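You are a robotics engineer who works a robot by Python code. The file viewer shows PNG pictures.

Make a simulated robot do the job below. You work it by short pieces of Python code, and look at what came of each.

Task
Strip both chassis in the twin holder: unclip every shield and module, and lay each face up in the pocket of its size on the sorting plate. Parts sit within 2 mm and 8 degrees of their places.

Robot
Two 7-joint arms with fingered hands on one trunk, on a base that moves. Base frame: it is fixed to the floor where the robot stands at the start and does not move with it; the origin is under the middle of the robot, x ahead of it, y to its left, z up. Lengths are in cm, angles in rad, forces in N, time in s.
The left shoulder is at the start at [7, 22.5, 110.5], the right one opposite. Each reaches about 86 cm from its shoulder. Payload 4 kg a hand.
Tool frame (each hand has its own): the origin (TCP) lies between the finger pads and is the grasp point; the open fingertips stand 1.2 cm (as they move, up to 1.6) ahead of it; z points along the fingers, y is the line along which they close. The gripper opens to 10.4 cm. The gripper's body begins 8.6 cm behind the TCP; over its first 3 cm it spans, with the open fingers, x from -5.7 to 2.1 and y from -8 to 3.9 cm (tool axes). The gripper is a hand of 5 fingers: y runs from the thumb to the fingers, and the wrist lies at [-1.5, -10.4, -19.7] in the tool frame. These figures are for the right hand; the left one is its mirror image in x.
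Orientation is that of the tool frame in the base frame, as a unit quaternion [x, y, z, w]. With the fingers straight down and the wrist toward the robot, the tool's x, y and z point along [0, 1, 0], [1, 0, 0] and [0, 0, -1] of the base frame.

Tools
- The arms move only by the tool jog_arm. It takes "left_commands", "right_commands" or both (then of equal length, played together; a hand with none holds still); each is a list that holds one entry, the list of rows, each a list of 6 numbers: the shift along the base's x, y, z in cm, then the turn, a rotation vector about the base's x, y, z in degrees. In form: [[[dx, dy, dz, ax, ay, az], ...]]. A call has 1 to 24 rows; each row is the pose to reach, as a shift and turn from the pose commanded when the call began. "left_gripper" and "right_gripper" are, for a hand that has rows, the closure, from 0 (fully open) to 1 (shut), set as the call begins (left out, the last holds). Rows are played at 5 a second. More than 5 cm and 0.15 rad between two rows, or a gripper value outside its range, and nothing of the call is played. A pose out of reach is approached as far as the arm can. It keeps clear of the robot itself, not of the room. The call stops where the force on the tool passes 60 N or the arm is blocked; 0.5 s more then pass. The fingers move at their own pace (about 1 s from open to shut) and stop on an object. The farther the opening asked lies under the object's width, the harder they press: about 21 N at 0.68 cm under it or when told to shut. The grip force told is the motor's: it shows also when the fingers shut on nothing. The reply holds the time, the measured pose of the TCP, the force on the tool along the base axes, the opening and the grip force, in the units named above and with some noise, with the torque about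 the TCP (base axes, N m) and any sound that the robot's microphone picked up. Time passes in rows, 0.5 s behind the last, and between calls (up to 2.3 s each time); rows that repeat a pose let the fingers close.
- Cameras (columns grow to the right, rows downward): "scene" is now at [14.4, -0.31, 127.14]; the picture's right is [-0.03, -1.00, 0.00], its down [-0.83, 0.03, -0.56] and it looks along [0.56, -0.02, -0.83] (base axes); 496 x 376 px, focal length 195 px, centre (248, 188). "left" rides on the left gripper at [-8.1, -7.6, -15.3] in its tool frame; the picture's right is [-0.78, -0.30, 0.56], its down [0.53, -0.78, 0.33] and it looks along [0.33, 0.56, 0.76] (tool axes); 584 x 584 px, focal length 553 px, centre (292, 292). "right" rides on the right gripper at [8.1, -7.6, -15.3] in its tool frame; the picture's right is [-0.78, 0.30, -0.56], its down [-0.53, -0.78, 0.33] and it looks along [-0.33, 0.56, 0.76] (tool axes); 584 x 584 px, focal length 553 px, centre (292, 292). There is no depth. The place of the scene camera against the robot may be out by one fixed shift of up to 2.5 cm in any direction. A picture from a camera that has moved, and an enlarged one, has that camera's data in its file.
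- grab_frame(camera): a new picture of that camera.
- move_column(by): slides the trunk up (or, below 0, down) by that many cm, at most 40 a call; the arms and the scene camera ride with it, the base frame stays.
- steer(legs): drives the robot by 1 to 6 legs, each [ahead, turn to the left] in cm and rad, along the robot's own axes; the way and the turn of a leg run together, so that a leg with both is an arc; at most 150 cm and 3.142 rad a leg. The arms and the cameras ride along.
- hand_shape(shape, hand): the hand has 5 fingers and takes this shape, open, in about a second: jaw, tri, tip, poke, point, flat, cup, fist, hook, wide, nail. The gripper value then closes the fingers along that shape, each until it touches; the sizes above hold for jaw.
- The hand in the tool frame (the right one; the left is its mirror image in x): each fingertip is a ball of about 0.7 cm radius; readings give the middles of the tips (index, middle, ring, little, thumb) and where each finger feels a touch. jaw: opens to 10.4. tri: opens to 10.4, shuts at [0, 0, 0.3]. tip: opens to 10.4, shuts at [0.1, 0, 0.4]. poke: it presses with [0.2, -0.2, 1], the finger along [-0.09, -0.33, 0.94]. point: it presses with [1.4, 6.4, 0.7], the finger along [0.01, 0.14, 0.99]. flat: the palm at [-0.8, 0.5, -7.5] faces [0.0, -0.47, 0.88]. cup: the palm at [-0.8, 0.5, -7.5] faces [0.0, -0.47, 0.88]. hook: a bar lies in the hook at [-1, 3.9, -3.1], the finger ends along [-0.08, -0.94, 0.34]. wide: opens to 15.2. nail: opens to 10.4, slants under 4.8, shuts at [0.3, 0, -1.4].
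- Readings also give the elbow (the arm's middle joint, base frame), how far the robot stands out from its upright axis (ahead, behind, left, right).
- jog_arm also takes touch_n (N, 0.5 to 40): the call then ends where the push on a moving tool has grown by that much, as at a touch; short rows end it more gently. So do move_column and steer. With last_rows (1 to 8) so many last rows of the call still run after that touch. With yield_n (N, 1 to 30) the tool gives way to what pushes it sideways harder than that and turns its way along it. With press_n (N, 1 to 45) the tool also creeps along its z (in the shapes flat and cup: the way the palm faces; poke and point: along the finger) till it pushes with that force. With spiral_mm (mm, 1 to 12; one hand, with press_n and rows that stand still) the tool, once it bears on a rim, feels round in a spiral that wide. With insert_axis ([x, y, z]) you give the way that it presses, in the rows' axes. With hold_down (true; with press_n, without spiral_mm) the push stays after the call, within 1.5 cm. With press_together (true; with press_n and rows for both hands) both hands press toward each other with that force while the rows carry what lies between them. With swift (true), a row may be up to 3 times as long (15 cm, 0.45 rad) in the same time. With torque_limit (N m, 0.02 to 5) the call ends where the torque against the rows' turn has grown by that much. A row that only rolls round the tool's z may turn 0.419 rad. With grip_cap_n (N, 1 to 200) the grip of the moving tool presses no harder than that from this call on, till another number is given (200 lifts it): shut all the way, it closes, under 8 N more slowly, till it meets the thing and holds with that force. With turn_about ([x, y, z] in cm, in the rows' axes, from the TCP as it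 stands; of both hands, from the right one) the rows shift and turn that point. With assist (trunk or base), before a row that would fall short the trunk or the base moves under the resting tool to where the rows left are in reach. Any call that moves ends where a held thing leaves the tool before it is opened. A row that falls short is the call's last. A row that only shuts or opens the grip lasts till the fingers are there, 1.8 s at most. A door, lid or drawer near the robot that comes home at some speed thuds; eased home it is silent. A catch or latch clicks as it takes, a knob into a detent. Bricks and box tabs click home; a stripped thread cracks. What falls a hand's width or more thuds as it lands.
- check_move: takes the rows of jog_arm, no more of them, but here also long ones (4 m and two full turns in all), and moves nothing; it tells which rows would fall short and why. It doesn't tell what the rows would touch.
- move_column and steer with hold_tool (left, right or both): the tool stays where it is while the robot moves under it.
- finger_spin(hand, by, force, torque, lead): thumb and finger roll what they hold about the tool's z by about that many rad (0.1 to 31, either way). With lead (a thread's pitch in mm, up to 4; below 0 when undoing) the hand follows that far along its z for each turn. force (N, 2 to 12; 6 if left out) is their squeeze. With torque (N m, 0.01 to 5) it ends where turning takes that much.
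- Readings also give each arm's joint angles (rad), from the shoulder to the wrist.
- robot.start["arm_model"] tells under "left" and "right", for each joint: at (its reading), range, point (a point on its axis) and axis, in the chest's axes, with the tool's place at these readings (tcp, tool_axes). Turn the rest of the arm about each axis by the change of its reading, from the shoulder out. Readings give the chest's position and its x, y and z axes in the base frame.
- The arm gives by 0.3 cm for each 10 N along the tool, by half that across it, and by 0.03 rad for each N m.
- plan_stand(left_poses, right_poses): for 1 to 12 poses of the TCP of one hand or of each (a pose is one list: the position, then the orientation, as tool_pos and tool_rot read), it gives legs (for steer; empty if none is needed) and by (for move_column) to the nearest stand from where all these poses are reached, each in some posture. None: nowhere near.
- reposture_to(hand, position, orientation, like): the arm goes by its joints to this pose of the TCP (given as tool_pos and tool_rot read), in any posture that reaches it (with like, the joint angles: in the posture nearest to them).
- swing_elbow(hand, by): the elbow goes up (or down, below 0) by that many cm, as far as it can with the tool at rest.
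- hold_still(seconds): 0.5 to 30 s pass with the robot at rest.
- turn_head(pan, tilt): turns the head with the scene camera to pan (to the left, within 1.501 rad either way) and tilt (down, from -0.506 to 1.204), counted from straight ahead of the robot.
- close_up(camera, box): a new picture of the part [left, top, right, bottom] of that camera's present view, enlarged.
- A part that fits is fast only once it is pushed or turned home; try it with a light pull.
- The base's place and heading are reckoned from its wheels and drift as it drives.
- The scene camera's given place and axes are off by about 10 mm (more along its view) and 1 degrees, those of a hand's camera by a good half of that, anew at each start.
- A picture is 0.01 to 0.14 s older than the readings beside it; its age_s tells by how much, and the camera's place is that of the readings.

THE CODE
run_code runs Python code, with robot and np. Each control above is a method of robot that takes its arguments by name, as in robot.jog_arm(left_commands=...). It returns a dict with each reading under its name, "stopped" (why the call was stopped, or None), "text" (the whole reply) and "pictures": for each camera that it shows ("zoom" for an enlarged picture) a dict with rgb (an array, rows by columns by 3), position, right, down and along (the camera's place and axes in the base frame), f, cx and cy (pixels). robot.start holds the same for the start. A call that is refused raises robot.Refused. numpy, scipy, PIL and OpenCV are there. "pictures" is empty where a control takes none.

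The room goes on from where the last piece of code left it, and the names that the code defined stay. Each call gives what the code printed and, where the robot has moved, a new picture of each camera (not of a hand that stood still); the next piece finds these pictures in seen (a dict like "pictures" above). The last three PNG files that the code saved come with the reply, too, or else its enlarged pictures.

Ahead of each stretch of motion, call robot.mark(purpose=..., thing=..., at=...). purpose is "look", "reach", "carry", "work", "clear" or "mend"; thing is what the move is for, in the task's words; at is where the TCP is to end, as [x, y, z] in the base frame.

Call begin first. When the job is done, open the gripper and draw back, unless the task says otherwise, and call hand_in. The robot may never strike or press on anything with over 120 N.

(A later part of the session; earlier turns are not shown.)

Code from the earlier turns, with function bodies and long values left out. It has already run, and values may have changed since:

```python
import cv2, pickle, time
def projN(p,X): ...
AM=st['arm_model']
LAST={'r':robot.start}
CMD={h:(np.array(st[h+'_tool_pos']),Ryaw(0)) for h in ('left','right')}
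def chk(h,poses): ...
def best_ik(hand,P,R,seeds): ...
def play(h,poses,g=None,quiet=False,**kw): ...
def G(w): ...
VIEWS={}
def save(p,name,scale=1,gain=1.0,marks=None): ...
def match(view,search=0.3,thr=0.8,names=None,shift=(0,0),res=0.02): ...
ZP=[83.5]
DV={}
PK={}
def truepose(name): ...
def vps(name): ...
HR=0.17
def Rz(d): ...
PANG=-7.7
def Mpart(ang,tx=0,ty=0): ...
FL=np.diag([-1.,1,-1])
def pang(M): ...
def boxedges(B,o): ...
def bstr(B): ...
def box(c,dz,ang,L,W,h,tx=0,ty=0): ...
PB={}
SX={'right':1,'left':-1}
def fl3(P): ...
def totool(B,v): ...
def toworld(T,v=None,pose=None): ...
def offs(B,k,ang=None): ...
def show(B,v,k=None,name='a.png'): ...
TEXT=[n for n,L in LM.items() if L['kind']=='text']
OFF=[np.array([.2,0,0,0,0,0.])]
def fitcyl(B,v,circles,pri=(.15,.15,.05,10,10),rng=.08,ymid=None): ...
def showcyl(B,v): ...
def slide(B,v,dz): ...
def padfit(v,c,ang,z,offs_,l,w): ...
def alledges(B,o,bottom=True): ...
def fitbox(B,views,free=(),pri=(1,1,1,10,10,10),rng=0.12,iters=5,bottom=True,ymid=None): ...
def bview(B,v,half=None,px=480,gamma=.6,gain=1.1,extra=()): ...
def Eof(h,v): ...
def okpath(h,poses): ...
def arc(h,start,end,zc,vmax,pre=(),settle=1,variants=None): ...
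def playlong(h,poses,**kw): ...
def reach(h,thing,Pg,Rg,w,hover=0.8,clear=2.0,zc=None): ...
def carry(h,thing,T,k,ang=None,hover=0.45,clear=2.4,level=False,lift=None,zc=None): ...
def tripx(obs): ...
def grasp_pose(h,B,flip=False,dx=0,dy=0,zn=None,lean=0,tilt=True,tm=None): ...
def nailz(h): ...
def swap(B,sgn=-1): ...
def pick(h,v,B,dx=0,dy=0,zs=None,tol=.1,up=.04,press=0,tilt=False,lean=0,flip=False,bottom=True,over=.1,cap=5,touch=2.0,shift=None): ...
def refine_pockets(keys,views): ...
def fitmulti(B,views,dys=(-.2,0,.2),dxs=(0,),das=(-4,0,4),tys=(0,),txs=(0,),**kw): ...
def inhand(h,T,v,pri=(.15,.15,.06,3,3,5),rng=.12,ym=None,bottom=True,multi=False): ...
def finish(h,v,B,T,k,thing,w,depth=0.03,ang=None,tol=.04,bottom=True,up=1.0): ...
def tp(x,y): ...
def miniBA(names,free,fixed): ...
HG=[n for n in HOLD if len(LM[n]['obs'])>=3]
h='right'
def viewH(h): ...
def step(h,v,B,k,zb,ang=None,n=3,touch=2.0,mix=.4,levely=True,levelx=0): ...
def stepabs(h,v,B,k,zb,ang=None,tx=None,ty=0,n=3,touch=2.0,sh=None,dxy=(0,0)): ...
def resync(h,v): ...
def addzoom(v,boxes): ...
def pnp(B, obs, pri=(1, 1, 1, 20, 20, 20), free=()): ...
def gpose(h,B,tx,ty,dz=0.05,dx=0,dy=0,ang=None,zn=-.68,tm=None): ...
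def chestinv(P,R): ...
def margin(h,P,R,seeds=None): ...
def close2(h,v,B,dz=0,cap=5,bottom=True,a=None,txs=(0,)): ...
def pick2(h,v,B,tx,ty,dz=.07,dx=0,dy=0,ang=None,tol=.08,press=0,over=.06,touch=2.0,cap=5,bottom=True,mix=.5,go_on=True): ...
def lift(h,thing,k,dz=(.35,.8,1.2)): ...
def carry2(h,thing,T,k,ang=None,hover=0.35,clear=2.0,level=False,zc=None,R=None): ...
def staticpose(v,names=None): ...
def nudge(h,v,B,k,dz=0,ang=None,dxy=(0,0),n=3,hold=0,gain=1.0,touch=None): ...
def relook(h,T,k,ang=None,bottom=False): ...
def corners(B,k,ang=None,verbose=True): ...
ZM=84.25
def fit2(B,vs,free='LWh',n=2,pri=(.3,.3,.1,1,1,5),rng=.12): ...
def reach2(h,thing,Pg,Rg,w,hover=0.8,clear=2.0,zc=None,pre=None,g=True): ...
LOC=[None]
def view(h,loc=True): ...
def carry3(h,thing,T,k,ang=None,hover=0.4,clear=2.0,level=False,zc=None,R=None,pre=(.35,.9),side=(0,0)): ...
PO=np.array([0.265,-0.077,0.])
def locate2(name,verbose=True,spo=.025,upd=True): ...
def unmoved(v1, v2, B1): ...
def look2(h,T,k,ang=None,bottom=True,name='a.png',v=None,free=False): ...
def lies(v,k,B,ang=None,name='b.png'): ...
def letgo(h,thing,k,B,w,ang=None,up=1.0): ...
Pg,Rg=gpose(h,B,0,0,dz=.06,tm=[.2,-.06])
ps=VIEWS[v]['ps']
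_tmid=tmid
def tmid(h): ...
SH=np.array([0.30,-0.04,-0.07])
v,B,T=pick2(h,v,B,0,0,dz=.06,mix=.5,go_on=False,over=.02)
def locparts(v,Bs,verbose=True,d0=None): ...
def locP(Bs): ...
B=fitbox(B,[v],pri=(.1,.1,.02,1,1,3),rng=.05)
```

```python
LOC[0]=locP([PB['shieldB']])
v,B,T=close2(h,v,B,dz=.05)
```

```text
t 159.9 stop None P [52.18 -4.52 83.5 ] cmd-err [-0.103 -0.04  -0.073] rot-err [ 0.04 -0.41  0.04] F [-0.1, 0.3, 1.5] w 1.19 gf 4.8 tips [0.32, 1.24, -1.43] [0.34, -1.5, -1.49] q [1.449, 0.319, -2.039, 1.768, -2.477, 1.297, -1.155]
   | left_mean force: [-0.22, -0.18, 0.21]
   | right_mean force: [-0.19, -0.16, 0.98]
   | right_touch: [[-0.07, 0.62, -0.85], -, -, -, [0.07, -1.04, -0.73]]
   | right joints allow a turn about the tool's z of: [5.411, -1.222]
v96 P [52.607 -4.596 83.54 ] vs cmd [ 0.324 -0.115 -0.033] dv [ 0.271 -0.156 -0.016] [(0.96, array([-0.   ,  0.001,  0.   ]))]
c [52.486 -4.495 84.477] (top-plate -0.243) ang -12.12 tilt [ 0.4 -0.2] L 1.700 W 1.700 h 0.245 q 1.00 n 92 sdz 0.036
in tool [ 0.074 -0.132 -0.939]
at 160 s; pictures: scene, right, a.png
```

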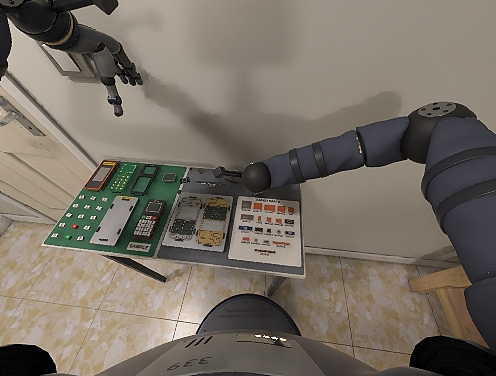

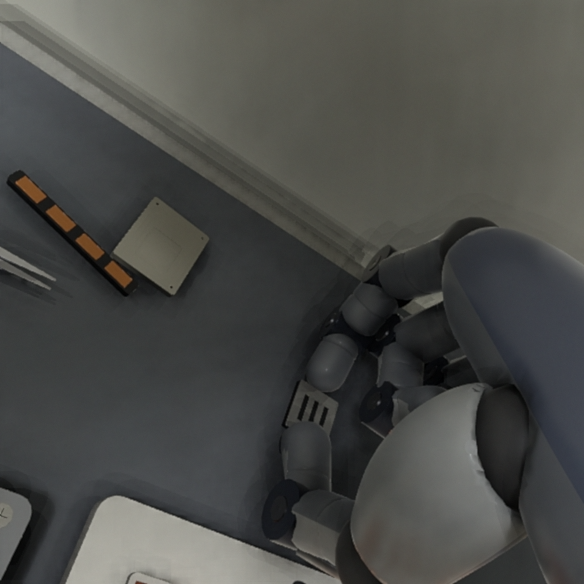

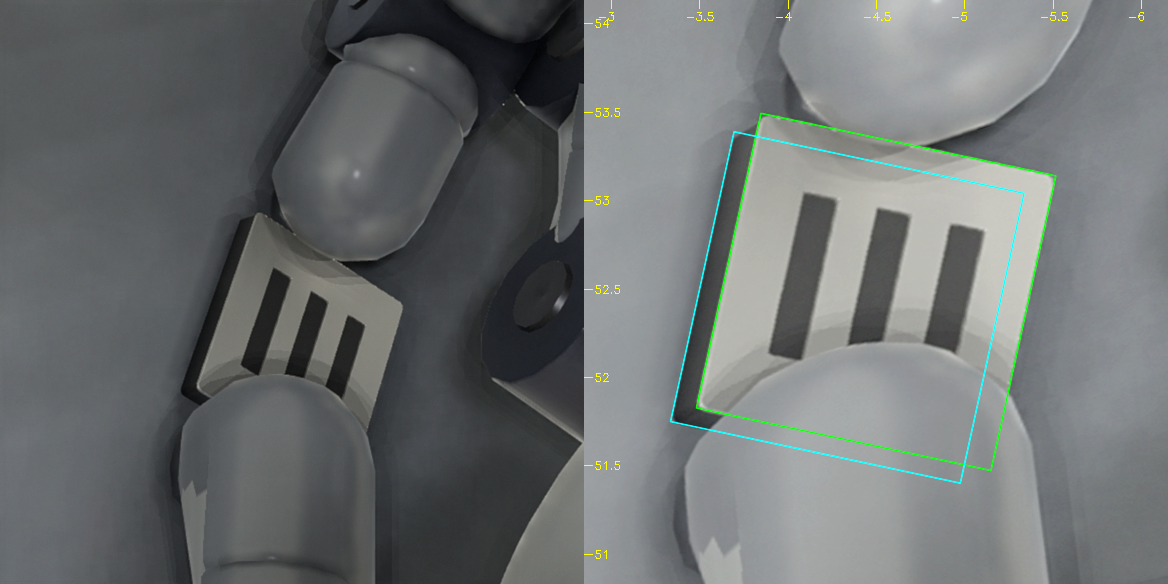

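```python
LOC[0]=locate2
r=carry3(h,'SIM holder',T,'sim',hover=.35)
v=view(h);B,T=inhand(h,T,v,multi=True,ym=.08);offs(B,'sim');corners(B,'sim');show(B,v,'sim')
refine_pockets(['sim'],['v70','v71','v72','v73','v69'])
```

```text
t 162.4 stop None P [ 42.75 -14.84  84.61] cmd-err [-0.116  0.035 -0.006] rot-err [ 0.25  0.07 -0.25] F [-0.3, -0.1, -1.0] w 1.15 gf 5.3 tips [0.34, 1.2, -1.39] [0.27, -1.55, -1.41] q [1.491, 0.695, -2.185, 2.227, -2.716, 1.328, -1.105]
   | right_touch: [[-0.1, 0.67, -0.75], -, -, -, [-0.11, -0.96, -0.69]]
   | right joints allow a turn about the tool's z of: [5.061, -1.047]
v97 n 14 0 med 0.0006 P [ 43.058 -14.967  84.572] yaw -7.28 vs cmd [ 0.191 -0.092 -0.044] [ 0.09  0.06 -0.24] dv [ 0.231 -0.192 -0.048] po [ 0.265 -0.077]
held: c [ 42.928 -14.854  85.561] (top-plate 0.841) ang -10.95 tilt [-4.5 -6.4] L 1.700 W 1.700 h 0.245 q 0.97 n 94 sdz 0.045
   in tool: top [ 0.098 -0.144 -0.988] bottom z -0.746 tips mid [ 0.305 -0.175 -1.4  ]
   off pocket [-0.14  -0.051] turn -3.25 bottom over rim 0.428
   corners (-1+1) 0.164 0.136 z0.266 | (-1-1) 0.068 -0.048 z0.400 | (+1+1) -0.071 0.217 z0.457 | (+1-1) 0.025 -0.129 z0.590 worst -0.129
sim       1 shift [ 0.009 -0.001] sd [0. 0.] [-7.654  1.764  1.77 ]
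at 162 s; pictures: scene, right, a.png
```

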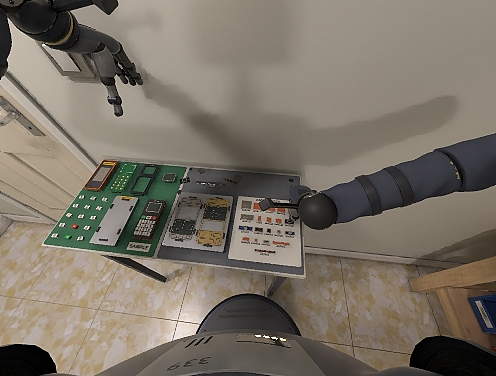

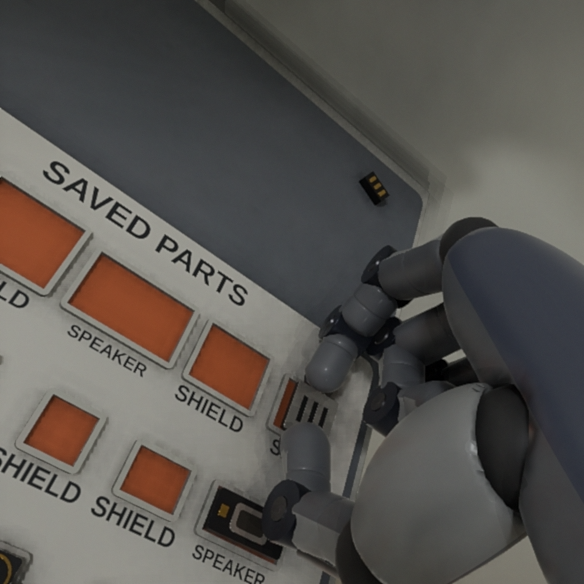

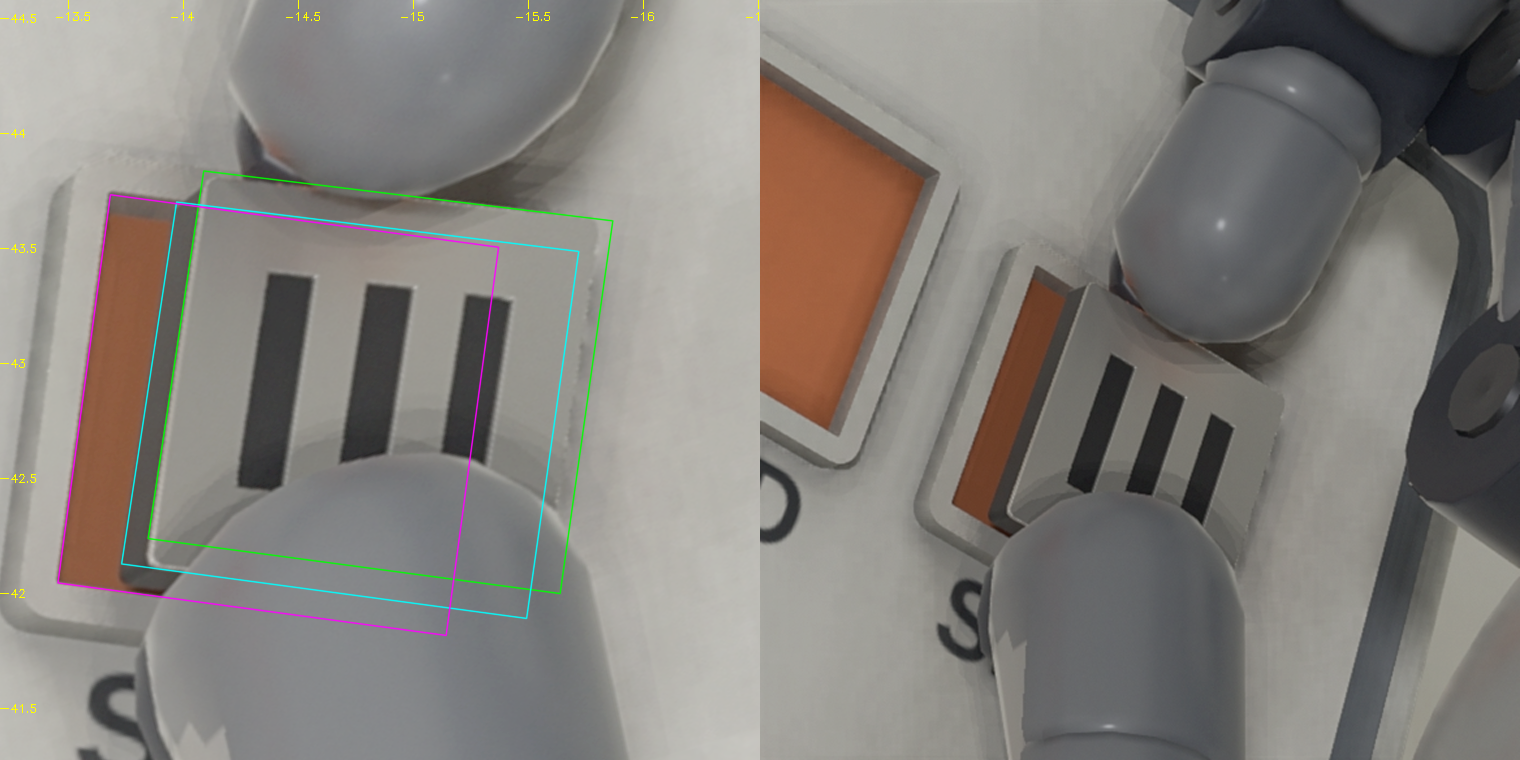

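```python
def partimg(B,v,half=1.0,res=.004,z=0):
    g=np.arange(-half,half+1e-9,res);X=B['c']+g[None,:,None]*B['M'][:,0]+g[::-1,None,None]*B['M'][:,1]+z*B['M'][:,2]
    out=None
    for p in sorted(vps(v),key=lambda p:p['f']):
        uv=projN(p,X).astype(np.float32);ok=(uv.min(-1)>1)&(uv.max(-1)<583)
        im=cv2.remap(p['rgb'],uv[...,0]-.5,uv[...,1]-.5,cv2.INTER_CUBIC)
        out=im if out is None else np.where(ok[...,None],im,out)
    return g,out
Bs=fitbox(PB['sim'],['v94'],pri=(.1,.1,.005,.1,.1,3),rng=.05)
g,im=partimg(Bs,'v94');gr=im.astype(float).mean(-1)
def crossings(g,prof):
    th=(prof.max()+prof.min())/2;i=np.nonzero(np.diff(np.sign(prof-th)))[0];return (g[i]+(th-prof[i])/(prof[i+1]-prof[i])*(g[1]-g[0])).round(3)
print(crossings(g,gr[np.abs(g[::-1]-.15)<.15].mean(0)));print(crossings(g,gr[::-1][:,np.abs(g+.425)<.05].mean(1)))
```

```text
[-0.853 -0.52  -0.322 -0.096  0.102  0.328  0.525  0.855]
[-0.852 -0.465  0.472  0.853]
at 162 s; pictures: none, as the robot has not moved
```

```python
simfeat=[(x,0,.2,.935,0.003) for x in (-.425,0,.425)]
T['feat']=simfeat;T['featvec']=[-.6,-.6,-.6]
B0=toworld(T,v);B0['c'][2]=truepose(v)[0][2]+.93;B0['feat']=simfeat
B=fitmulti(B0,[v],dys=(-.1,0,.1),dxs=(-.05,.05),das=(0,3),tys=(0,6),txs=(0,5),pri=(.2,.2,.04,6,6,5),rng=.06);print(bstr(B))
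B=fitbox(B,[v],pri=(.2,.2,.04,6,6,5),rng=.035);print(bstr(B))
offs(B,'sim');corners(B,'sim');show(B,v,'sim');T=totool(B,v);print(T['c'],T.keys())
```

```text
c [ 42.906 -14.877  85.475] (top-plate 0.755) ang -7.39 tilt [ 2.1 -2.3] L 1.700 W 1.700 h 0.245 q 0.99 n 194 sdz 0.033
c [ 42.907 -14.882  85.466] (top-plate 0.746) ang -7.15 tilt [ 2.6 -2.3] L 1.700 W 1.700 h 0.245 q 0.98 n 188 sdz 0.034
   off pocket [-0.137 -0.066] turn 0.55 bottom over rim 0.332
   corners (-1+1) 0.117 0.175 z0.335 | (-1-1) 0.133 -0.093 z0.259 | (+1+1) -0.035 0.161 z0.404 | (+1-1) -0.051 -0.080 z0.328 worst -0.093
[ 0.066 -0.162 -0.893] dict_keys(['c', 'M', 'L', 'W', 'h', 'q', 'n', 'sd', 'feat', 'featvec'])
at 162 s; pictures: a.png
```

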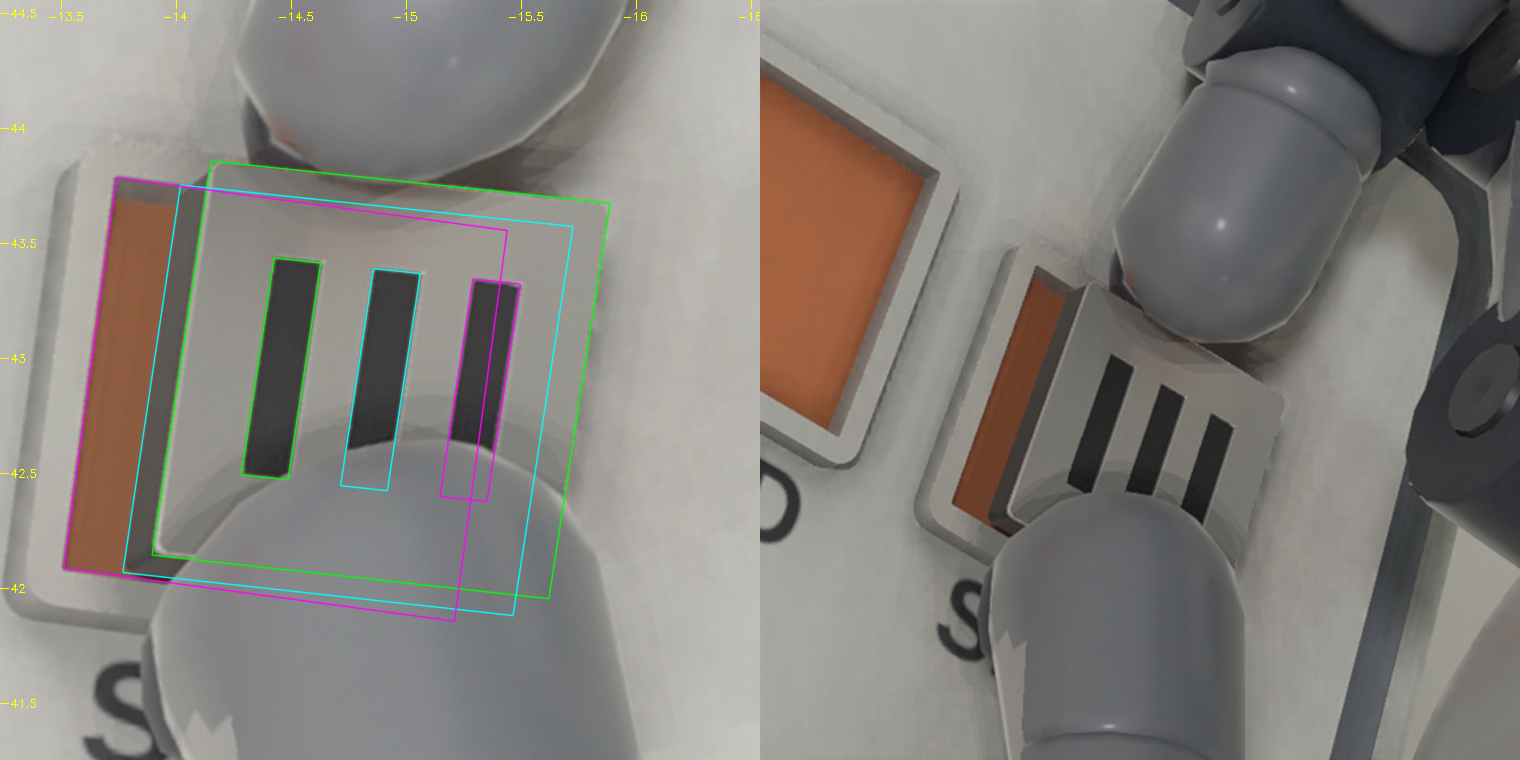

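```python
r=nudge(h,v,B,'sim',dz=-.2,n=2,hold=1,touch=2.2,gain=.85)
v0=v;B0=B;v,B,T,w=look2(h,T,'sim');print(unmoved(v0,v,B0))
```

```text
off pocket [-0.137 -0.066] turn 0.55 bottom over rim 0.332
t 163.2 stop None P [ 42.97 -14.73  84.39] cmd-err [-0.012  0.09  -0.026] rot-err [0.25 0.06 0.29] F [0.6, -1.2, 0.6] w 1.15 gf 4.9 tips [0.34, 1.2, -1.39] [0.27, -1.55, -1.41] q [1.487, 0.688, -2.185, 2.215, -2.714, 1.323, -1.107]
   | right_touch: [[-0.04, 0.76, -0.91], -, -, -, [-0.18, -1.04, -0.69]]
   | right joints allow a turn about the tool's z of: [5.061, -1.222]
v98 n 14 0 med 0.0007 P [ 43.29  -14.858  84.374] yaw -7.27 vs cmd [ 0.308 -0.038 -0.042] [0.06 0.09 0.31] dv [ 0.301 -0.108  0.064] po [ 0.265 -0.077]
c [ 43.14  -14.773  85.268] (top-plate 0.548) ang -7.20 tilt [ 2.5 -2.4] L 1.700 W 1.700 h 0.245 q 1.00 n 189 sdz 0.005
   off pocket [0.096 0.043] turn 0.50 bottom over rim 0.134
   corners (-1+1) -0.022 -0.043 z0.136 | (-1-1) -0.007 0.124 z0.061 | (+1+1) 0.103 -0.054 z0.206 | (+1-1) 0.089 0.136 z0.132 worst -0.054
   in tool [ 0.066 -0.161 -0.893]
[(0, 0, 1.0), (-1, 5, 0.71), (0, 1, 0.99), (0, 0, 0.99)]
at 163 s; pictures: scene, a.png
```

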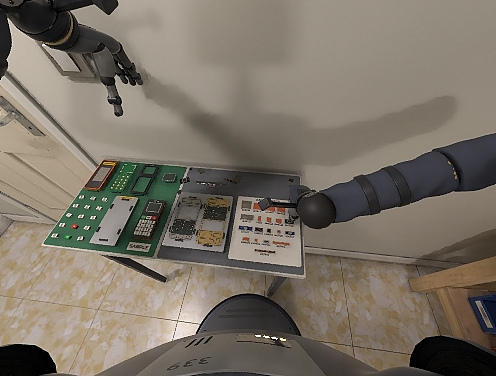

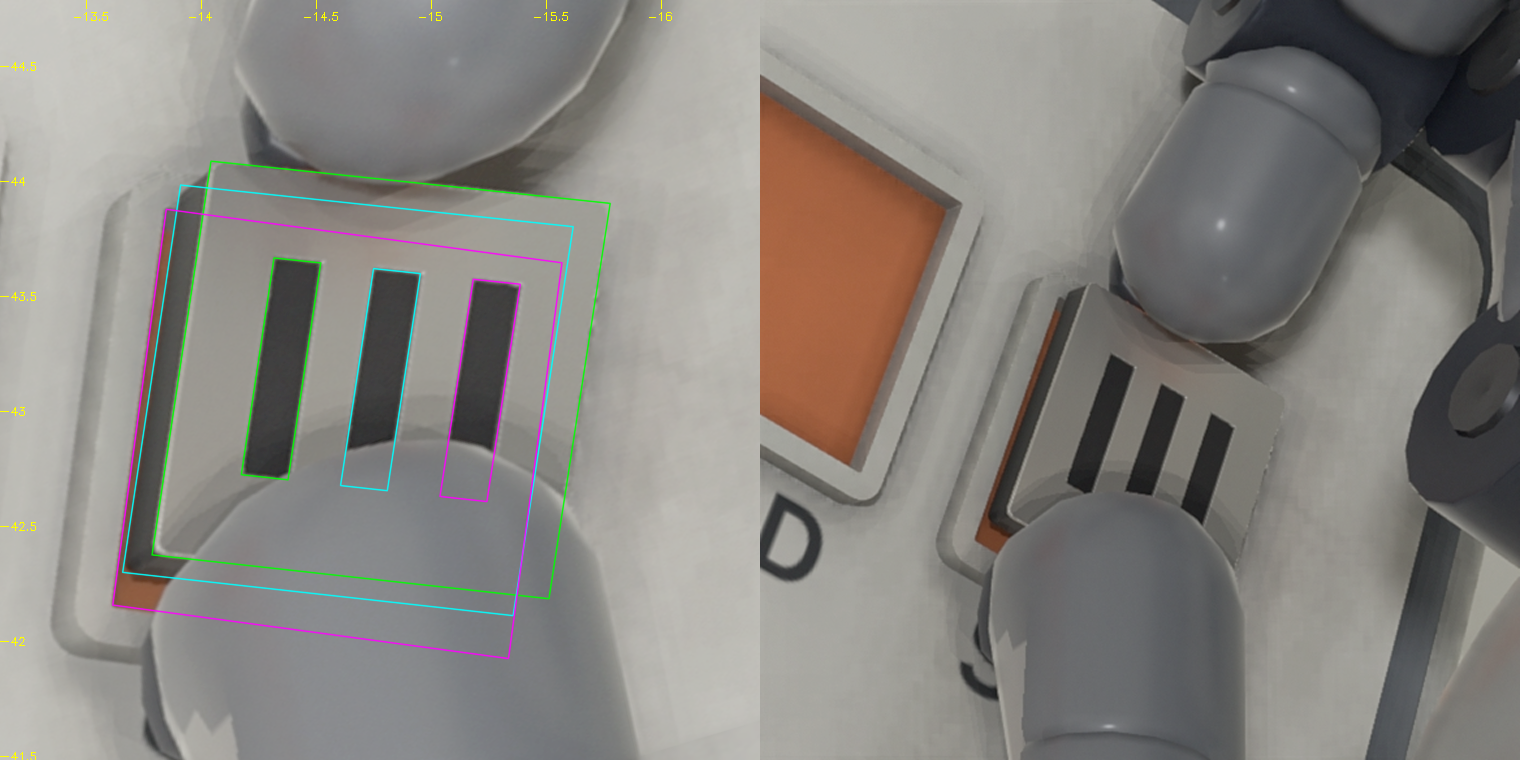

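```python
def nudge(h,v,B,k,dz=0,ang=None,dxy=(0,0),n=2,hold=0,mix=.5,touch=2.2):
    d,da,cb=offs(B,k,ang);Pv,Rv=truepose(v);Pc,Rc=CMD[h];off=Pv-cb;poses=[]
    dE=(1-mix)*(Pv-Pc-SH)[:2];da=da if abs(da)>.35 else 0
    for i in range(1,n+1):
        f=i/n;fx=min(1,f*2 if dz<0 else f);Q=Rz(-da*fx);poses.append((Pc+Q@off-off+np.r_[(-d+dE+dxy)*fx,dz*min(1,2*f) if dz>0 else dz*f*f],Q@Rc))
    return play(h,poses+[poses[-1]]*hold,**({'touch_n':touch} if touch else {}))
r=nudge(h,v,B,'sim',dz=-.09,dxy=(.01,-.01))
v0=v;B0=B;v,B,T,w=look2(h,T,'sim');um=unmoved(v0,v,B0);print(um)
if w>0.008 and B['q']>.85 and not r['stopped']: v=letgo(h,'SIM holder','sim',B,1.7)
```

```text
off pocket [0.096 0.043] turn 0.50 bottom over rim 0.134
t 163.8 stop None P [ 42.89 -14.8   84.31] cmd-err [-0.01   0.073 -0.016] rot-err [ 0.24 -0.1  -0.19] F [0.0, -0.1, -0.4] w 1.15 gf 5.2 tips [0.34, 1.2, -1.39] [0.27, -1.55, -1.41] q [1.482, 0.686, -2.182, 2.217, -2.712, 1.337, -1.093]
   | right_touch: [[-0.08, 0.66, -0.91], -, -, -, [-0.1, -0.98, -0.68]]
   | right joints allow a turn about the tool's z of: [5.061, -1.222]
v99 n 14 0 med 0.0007 P [ 43.176 -14.898  84.346] yaw -8.13 vs cmd [ 0.276 -0.025  0.019] [ 0.1   0.02 -0.04] dv [ 0.203 -0.032  0.003] po [ 0.265 -0.077]
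c [ 43.026 -14.812  85.239] (top-plate 0.519) ang -8.04 tilt [ 2.6 -2.3] L 1.700 W 1.700 h 0.245 q 1.00 n 186 sdz 0.005
   off pocket [-0.018  0.004] turn -0.34 bottom over rim 0.105
   corners (-1+1) 0.044 0.053 z0.108 | (-1-1) 0.034 0.029 z0.032 | (+1+1) 0.037 0.066 z0.178 | (+1-1) 0.047 0.016 z0.101 worst 0.016
   in tool [ 0.066 -0.161 -0.893]
[(0, 0, 1.0), (0, 0, 0.62), (0, 10, 0.99), (0, 0, 0.99)]
t 165.6 stop None P [ 42.93 -14.84  85.29] cmd-err [ 0.03   0.033 -0.036] rot-err [ 0.16 -0.01 -0.19] F [0.3, 1.0, 0.8] w 1.69 gf 0.2 tips [0.3, 1.57, -1.28] [0.28, -1.65, -1.52] q [1.503, 0.693, -2.171, 2.234, -2.688, 1.344, -1.107]
   | right joints allow a turn about the tool's z of: [5.061, -1.047]
v100 n 15 0 med 0.0008 P [ 43.262 -14.889  85.286] yaw -8.12 vs cmd [ 0.362 -0.016 -0.04 ] [ 0.05  0.04 -0.04] dv [ 0.133 -0.079 -0.021] po [ 0.265 -0.077]
   0.95 n 161 c [ 43.053 -14.838  84.965] (top-plate 0.245) ang -8.81 tilt [ 1.3 -0.6] L 1.700 W 1.
   0.93 n 161 c [ 43.024 -14.793  85.043] (top-plate 0.323) ang -8.92 tilt [ 0.4 -0.3] L 1.700 W 1.
   0.94 n 161 c [ 43.024 -14.793  85.041] (top-plate 0.321) ang -8.80 tilt [ 1.4 -0.1] L 1.700 W 1.
   0.94 n 161 c [ 43.025 -14.795  85.042] (top-plate 0.322) ang -8.90 tilt [ 0.7 -0.8] L 1.700 W 1.
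   0.95 n 162 c [ 43.024 -14.787  85.05 ] (top-plate 0.330) ang -9.39 tilt [0.4 0.4] L 1.700 W 1.70
lies: c [ 43.053 -14.838  84.965] (top-plate 0.245) ang -8.81 tilt [ 1.3 -0.6] L 1.700 W 1.700 h 0.245 q 0.95 n 161 sdz 0.019
   corners (-1+1) 0.070 0.017 z-0.160 | (-1-1) 0.037 0.063 z-0.197 | (+1+1) 0.010 0.051 z-0.142 | (+1-1) 0.043 0.030 z-0.179 worst 0.040
at 166 s; pictures: scene, right, a.png, b.png
```

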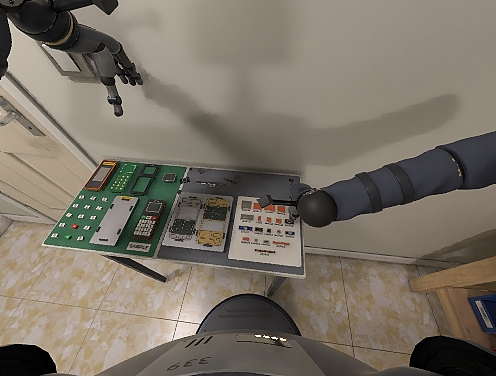

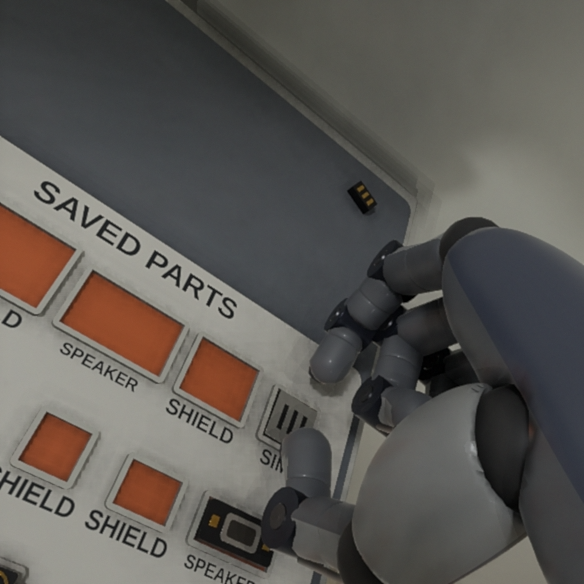

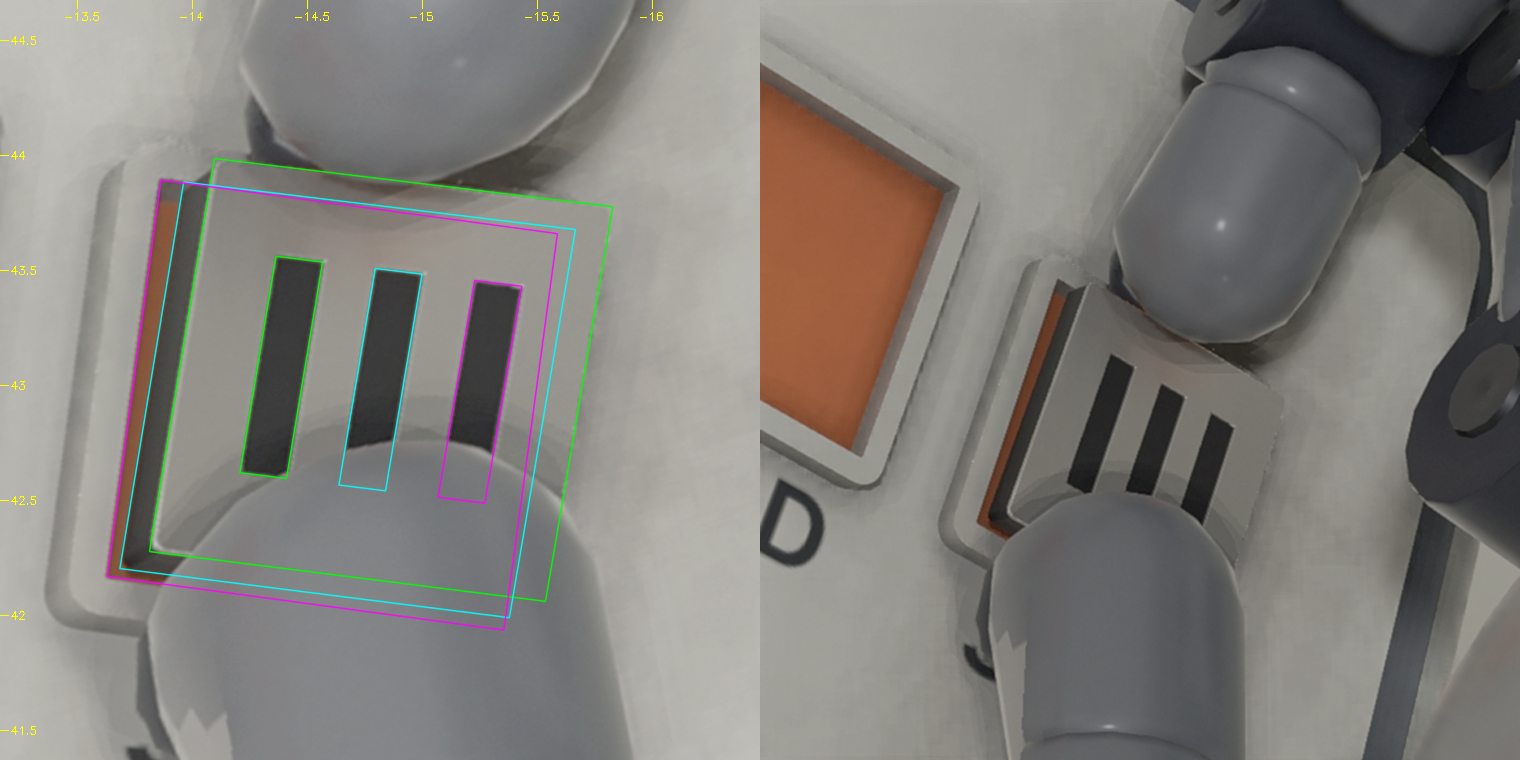

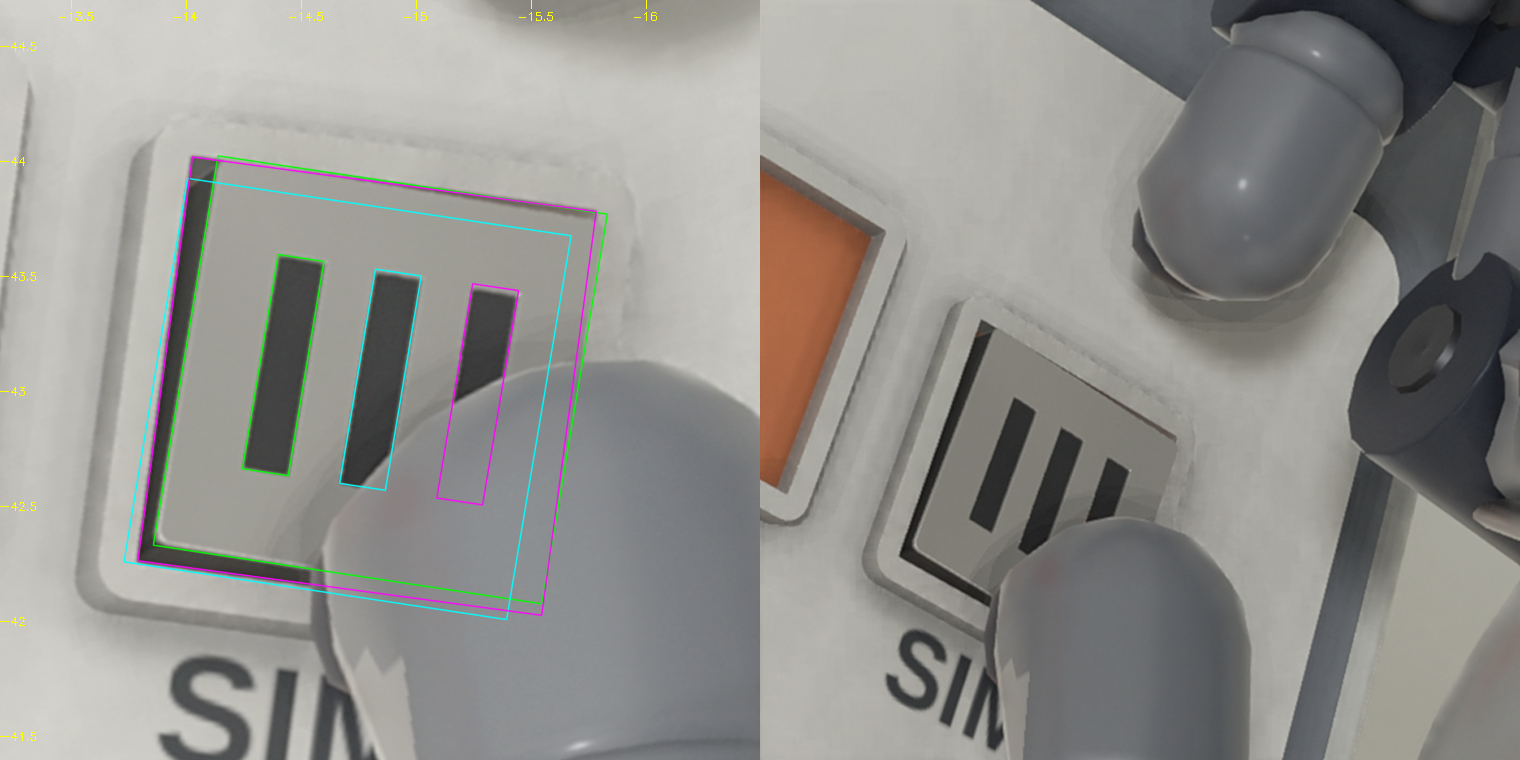

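```python
addzoom(v,[[325,160,400,235],[330,130,470,270],[180,0,340,160]])
PB['jack']=fit2(box((54.85,-16.53),ZM+.45-ZP[0],-32,1.4,.8,.45),['v69','v86','v100'])
save(np.hstack([bview(PB['jack'],vv,px=450) for vv in ('v69','v86','v100')]),'a.png')
save(np.hstack([VIEWS[v]['ps'][-2]['rgb'],VIEWS[v]['ps'][-1]['rgb']]),'b.png',gain=1.6,scale=1.4)
rng_=np.random.default_rng(0);rg=np.array(AM['right']['range'])
def allik(h,P,R,n=14,minm=.02):
    rg=np.array(AM[h]['range']);Pc,Rc=chestinv(P,R);out=[]
    for i in range(n):
        q0=np.array(LAST['r'][h+'_joint angles']) if i==0 else rg[:,0]+(rg[:,1]-rg[:,0])*rng_.uniform(.15,.85,7)
        sc,q=best_ik(h,Pc,Rc,[q0])
        if sc>minm and not any(np.abs(q-o[1]).max()<.5 for o in out):out.append((round(float(sc),2),q.round(2)))
    return out
for lean in (0,15,25,35):
    print(lean,allik('right',np.array([40.2,-4.9,84.4]),Mpart(PANG,0,lean)@FL))
```

```text
c [ 54.851 -16.595  84.685] (top-plate -0.035) ang -32.42 tilt [-1.5  0. ] L 1.397 W 0.817 h 0.449 q 0.84 n 311 sdz 0.004
0 [(0.31, array([ 1.5 ,  0.3 , -2.19,  2.15, -2.55,  1.48, -0.86])), (0.22, array([-0.08, -0.07, -0.59,  2.15,  2.64,  1.58, -2.59])), (0.28, array([ 0.13,  0.18, -0.81,  2.15, -0.31, -1.72,  0.87])), (0.36, array([ 1.39,  0.36, -2.07,  2.15,  0.53, -1.56,  2.16]))]
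15 [(0.03, array([ 1.48,  0.46, -2.24,  2.23, -2.83,  1.31, -0.71])), (0.28, array([-0.03,  0.21, -0.62,  2.23, -0.15, -1.46,  0.88])), (0.28, array([ 1.18,  0.61, -1.92,  2.23,  0.25, -1.39,  2.12]))]
25 [(0.26, array([ 0.11,  0.53, -0.8 ,  2.25,  0.03, -1.27,  1.28])), (0.26, array([ 1.09,  0.73, -1.89,  2.25,  0.09, -1.21,  2.19]))]
35 [(0.28, array([ 0.45,  0.82, -1.23,  2.24,  0.01, -1.  ,  1.83])), (0.28, array([-0.21,  0.27, -0.41,  2.24,  0.16, -1.07,  0.87]))]
at 166 s; pictures: a.png, b.png
```

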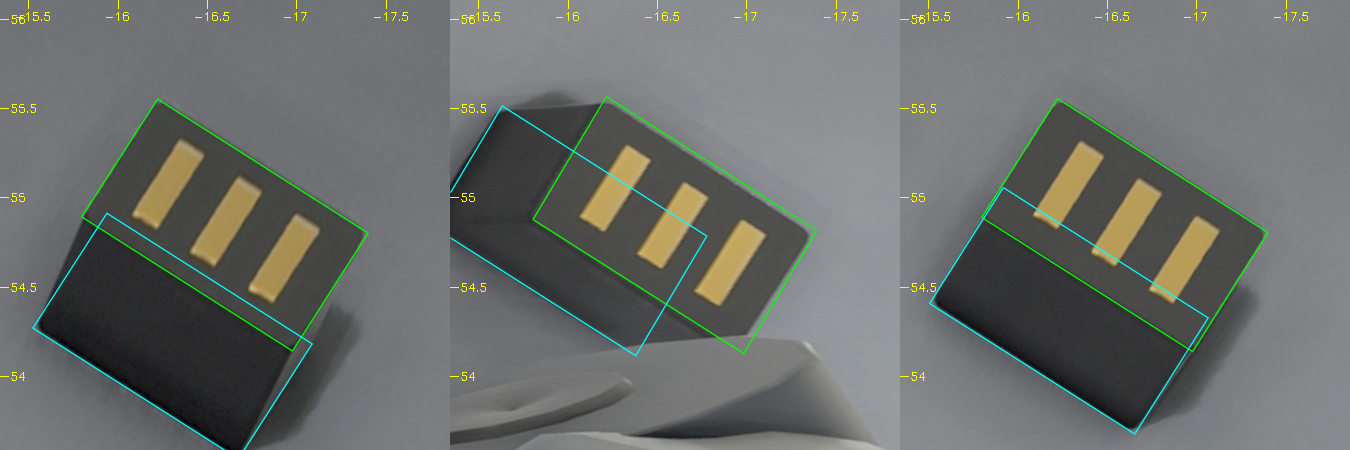

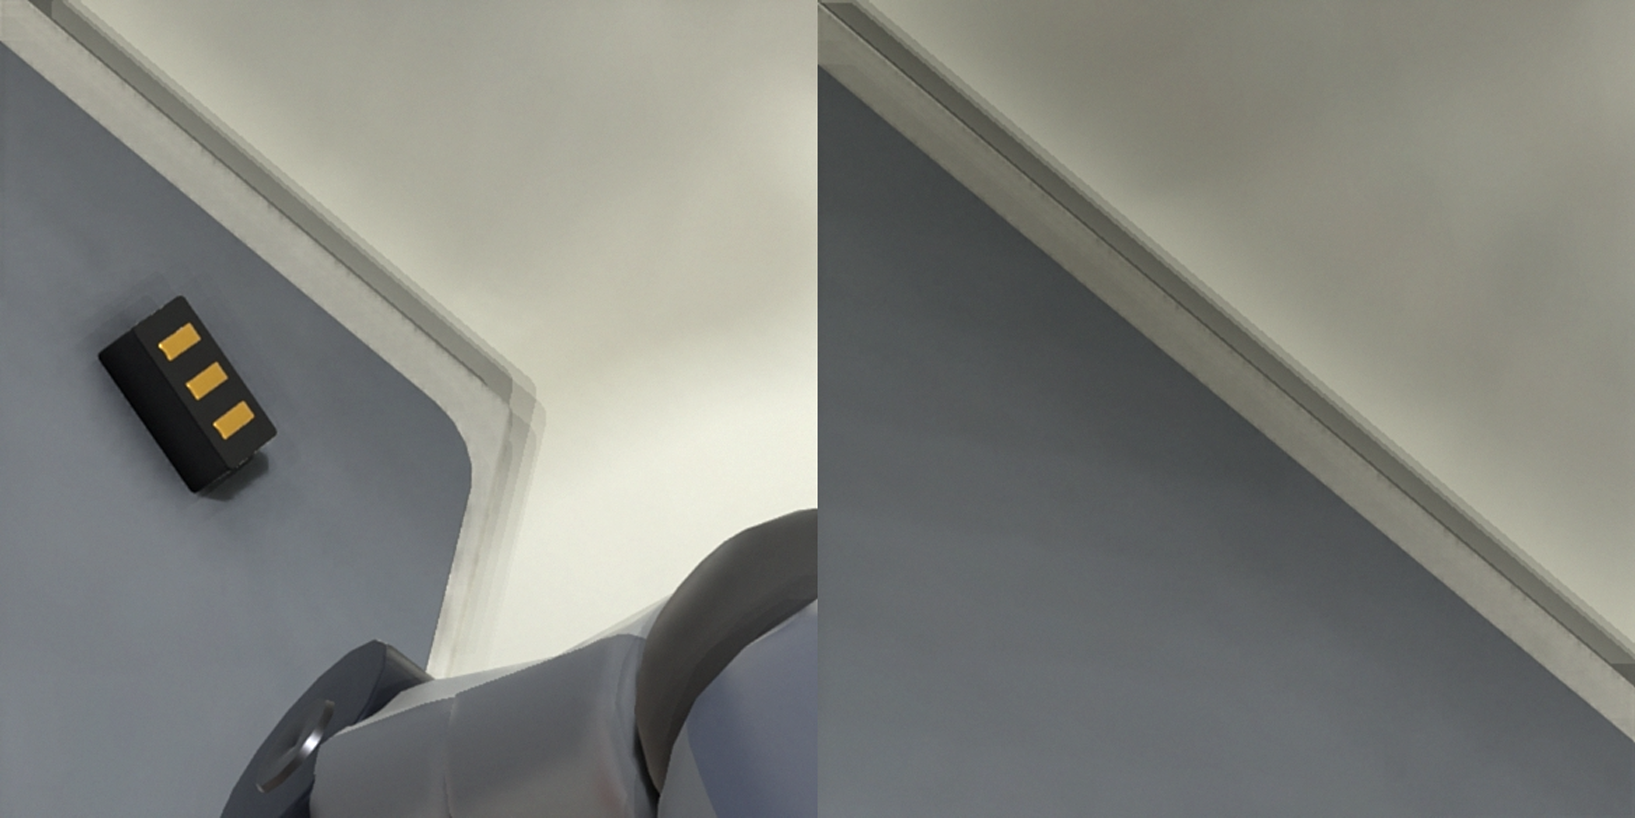

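```python
PB['jack'].update(L=1.4,W=.8,h=.45,M=Mpart(-32.4))
nW=np.array([np.cos(np.radians(-7.9)),np.sin(np.radians(-7.9)),0]);WALL=59.6+nW@PO
def handmodel(h,w=1.0):
    o=(w-1)/2
    S=[(.3,1.2+o,-1.35,.7),(-.3,2.7+o,-1.7,.85),(-.4,4.1+o*.6,-3.5,.95),(.3,2.9,-7,1.2),
       (-1.5,2.6,-3.2,.9),(-3.2,2.4,-3.9,.9),(-4.8,1.8,-4.7,.85),(-1.6,2.9,-7.3,1.1),(-3.3,2.5,-7.6,1.1),(-4.8,1.8,-8.2,1.0),(-4.6,-1,-10,1.2),(-4.5,-5,-12.5,1.3),
       (-.9,-.2,-3.4,.8),(-2.6,-.4,-4.2,.8),(-4,-.6,-4.9,.75),
       (.25,-1.45-o,-1.5,.75),(.1,-3.6-o,-2.1,.95),(.6,-4.8,-5.5,1.3),(1,-5.2,-9,1.5),(8.1,-7.6,-15.3,2.6),(-1.5,-10.4,-19.7,4.5)]
    S=np.array(S);S[:,0]*=SX[h];return S
def clearance(h,P,R,w=1.0,zt=None):
    S=handmodel(h,w);X=P+S[:,:3]@R.T;cw=WALL-X@nW-S[:,3];ct=X[:,2]-S[:,3]-(ZM if zt is None else zt);ct[[0,1,15,16]]=9
    return round(cw.min(),2),int(cw.argmin()),round(ct.min(),2),int(ct.argmin())
def chkseq(h,poses):
    t=chk(h,poses);return t.split('\nright fing')[0].split('\nleft fing')[0][:330]
J=PB['jack'];Jl=swap(J,1);print(pang(Jl['M']),Jl['L'],Jl['W'])
for nm,ang,aput,w in (('narrow',-32.4,PANG-90,1.1),('narrow-15',-47,PANG-105,1.2),('long+',57.6,PANG,1.7),('long-',-122.4,PANG,1.7)):
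    for lean in (-40,-30,-20,0,20,30):
        Pg,Rg=gpose('right',J,0,lean,dz=.12,ang=ang,tm=[0,-.08]);c=clearance('right',Pg,Rg,w)
        if c[0]<-.3:continue
        Jp=dict(J,c=np.r_[PK['jack'][0],ZP[0]+HR+.45]);Pp,Rp=gpose('right',Jp,0,lean,dz=.12,ang=aput,tm=[0,-.08])
        print(nm,lean,c,'\n   pick',allik('right',Pg-SH,Rg,8),'\n   put',allik('right',Pp-SH,Rp,8))
```

```text
57.599999999999994 0.8 1.4
narrow-15 20 (np.float64(-0.13), 2, np.float64(1.06), 4) 
   pick [(0.27, array([ 1.5 ,  0.59, -2.16,  1.88, -2.6 ,  1.28, -0.48])), (0.52, array([ 0.21,  0.17, -0.4 ,  1.88, -0.27, -1.49,  1.32])), (0.59, array([ 1.16,  0.69, -1.73,  1.88,  0.4 , -1.42,  2.38])), (0.17, array([ 0.12, -0.13, -0.15,  1.88,  2.69,  1.37, -2.13])), (0.47, array([ 0.61,  0.6 , -1.02,  1.88,  0.11, -1.54,  1.92]))] 
   put [(0.31, array([ 1.53, -0.09, -2.17,  1.63, -1.55,  1.69,  0.68]))]
narrow-15 30 (np.float64(0.13), 2, np.float64(0.34), 6) 
   pick [(0.06, array([ 1.51,  0.62, -2.26,  1.93, -2.8 ,  1.21, -0.25])), (0.59, array([ 0.13,  0.25, -0.4 ,  1.93, -0.22, -1.31,  1.46])), (0.59, array([ 0.62,  0.71, -1.13,  1.93,  0.06, -1.37,  2.14])), (0.07, array([ 0.04, -0.12, -0.1 ,  1.93,  2.79,  1.2 , -2.09]))] 
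   put [(0.24, array([ 1.51, -0.16, -2.21,  1.64, -1.63,  1.75,  0.84]))]
long+ -40 (np.float64(0.64), 6, np.float64(1.57), 2) 
   pick [(0.58, array([ 0.39,  0.68, -0.82,  1.93,  0.19, -0.92, -0.22])), (0.58, array([ 0.1 ,  0.26, -0.31,  1.93,  0.2 , -1.03, -0.84])), (0.58, array([ 0.92,  0.85, -1.51,  1.93,  0.11, -0.86,  0.35]))] 
   put [(0.21, array([ 1.53, -0.17, -2.26,  1.74, -2.01,  1.79, -1.2 ])), (0.15, array([ 0.08, -0.22, -0.82,  1.74,  2.08,  1.86, -2.79])), (0.14, array([ 0.04, -0.26, -0.78,  1.74, -1.11, -1.81,  0.32])), (0.21, array([ 1.53, -0.17, -2.26,  1.74,  1.13, -1.79,  1.94]))]
at 166 s; pictures: none, as the robot has not moved
```

```python
for ang in (-47,-52,-57,-62):
    print(ang,[(lean,tuple(float(x) for x in clearance('right',*gpose('right',J,0,lean,dz=.14,ang=ang,tm=[0,-.08]),1.3))) for lean in (10,15,20,25)])
for ang,lean in ((-52,20),(-57,15),(-52,25)):
  Pg,Rg=gpose('right',J,0,lean,dz=.14,ang=ang,tm=[0,-.08])
  for mis in (0,20):
    Jp=dict(J,c=np.r_[PK['jack'][0],ZP[0]+HR+.45]);Pp,Rp=gpose('right',Jp,0,lean,dz=.14,ang=PANG-90-mis,tm=[0,-.08])
    Pg_=Pg-SH;Pp=Pp-SH
    seq=[(Pg_+[-3,1,2.5],Rg),(Pg_+[0,0,1],Rg),(Pg_,Rg),(Pg_+[-1,0,2],Rg),(Pp+[0,0,2],Rp),(Pp,Rp)]
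    print(ang,lean,mis,chkseq('right',seq))
```

```text
-47 [(10, (-0.44, 2.0, 1.45, 4.0)), (15, (-0.3, 2.0, 1.27, 4.0)), (20, (-0.16, 2.0, 1.08, 4.0)), (25, (-0.02, 2.0, 0.79, 5.0))]
-52 [(10, (-0.14, 2.0, 1.45, 4.0)), (15, (0.02, 2.0, 1.27, 4.0)), (20, (0.18, 2.0, 1.08, 4.0)), (25, (0.33, 2.0, 0.79, 5.0))]
-57 [(10, (0.18, 2.0, 1.45, 4.0)), (15, (0.36, 2.0, 1.27, 4.0)), (20, (0.53, 2.0, 1.08, 4.0)), (25, (0.69, 2.0, 0.79, 5.0))]
-62 [(10, (0.52, 2.0, 1.45, 4.0)), (15, (0.71, 2.0, 1.27, 4.0)), (20, (0.89, 2.0, 1.08, 4.0)), (25, (1.07, 2.0, 0.79, 5.0))]
-52 20 0 every row is in reach
-52 20 20 every row is in reach
-57 15 0 every row is in reach
-57 15 20 every row is in reach
-52 25 0 every row is in reach
-52 25 20 every row is in reach
at 166 s; pictures: scene
```

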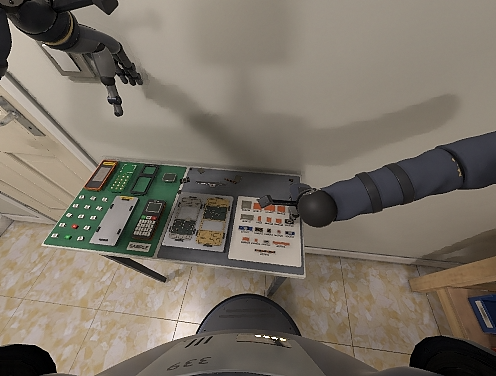

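```python
B=dict(J);Pg,Rg=gpose('right',J,0,20,dz=.16,ang=-55,tm=[0,-.08]);Pg=Pg-SH
robot.mark(purpose='reach',thing='jack',at=fl3(Pg))
H=Pg-1.2*nW+[0,0,1.3]
poses=arc(h,CMD[h],(H,Rg),CMD[h][0][2]+1.0,3.2);print(min(clearance(h,P+SH,R,1.3)[0] for P,R in poses),len(poses))
r=playlong(h,poses,g=G(1.25))
v=view(h)
print(tmid(h),nailz(h),LAST['r']['right_fingertips'])
addzoom(v,[[320,200,480,360]])
ps=VIEWS[v]['ps'];save(np.hstack([ps[2]['rgb'],bview(B,v,px=584),ps[-1]['rgb']]),'a.png',gain=1.4)
```

```text
1.59 11
t 168.0 stop None P [ 53.67 -16.17  85.06] cmd-err [ 0.071  0.152 -0.066] rot-err [-0.07 -0.17 -0.18] F [-0.4, -0.7, 0.3] w 1.38 gf 0.0 tips [0.34, 1.38, -1.42] [0.27, -1.37, -1.54] q [1.323, 0.618, -1.906, 1.904, -2.613, 1.517, -0.518]
   | right joints allow a turn about the tool's z of: [4.538, -0.349]
v101 no landmarks; P [ 54.078 -16.264  84.944] vs cmd [ 0.479  0.058 -0.182]
[0.055 0.005] -0.72 [[0.34, 1.38, -1.42], [-0.86, -0.4, -4.78], [-2.46, -0.66, -5.59], [-3.63, -0.81, -6.21], [0.27, -1.37, -1.54]]
at 168 s; pictures: scene, right, a.png
```

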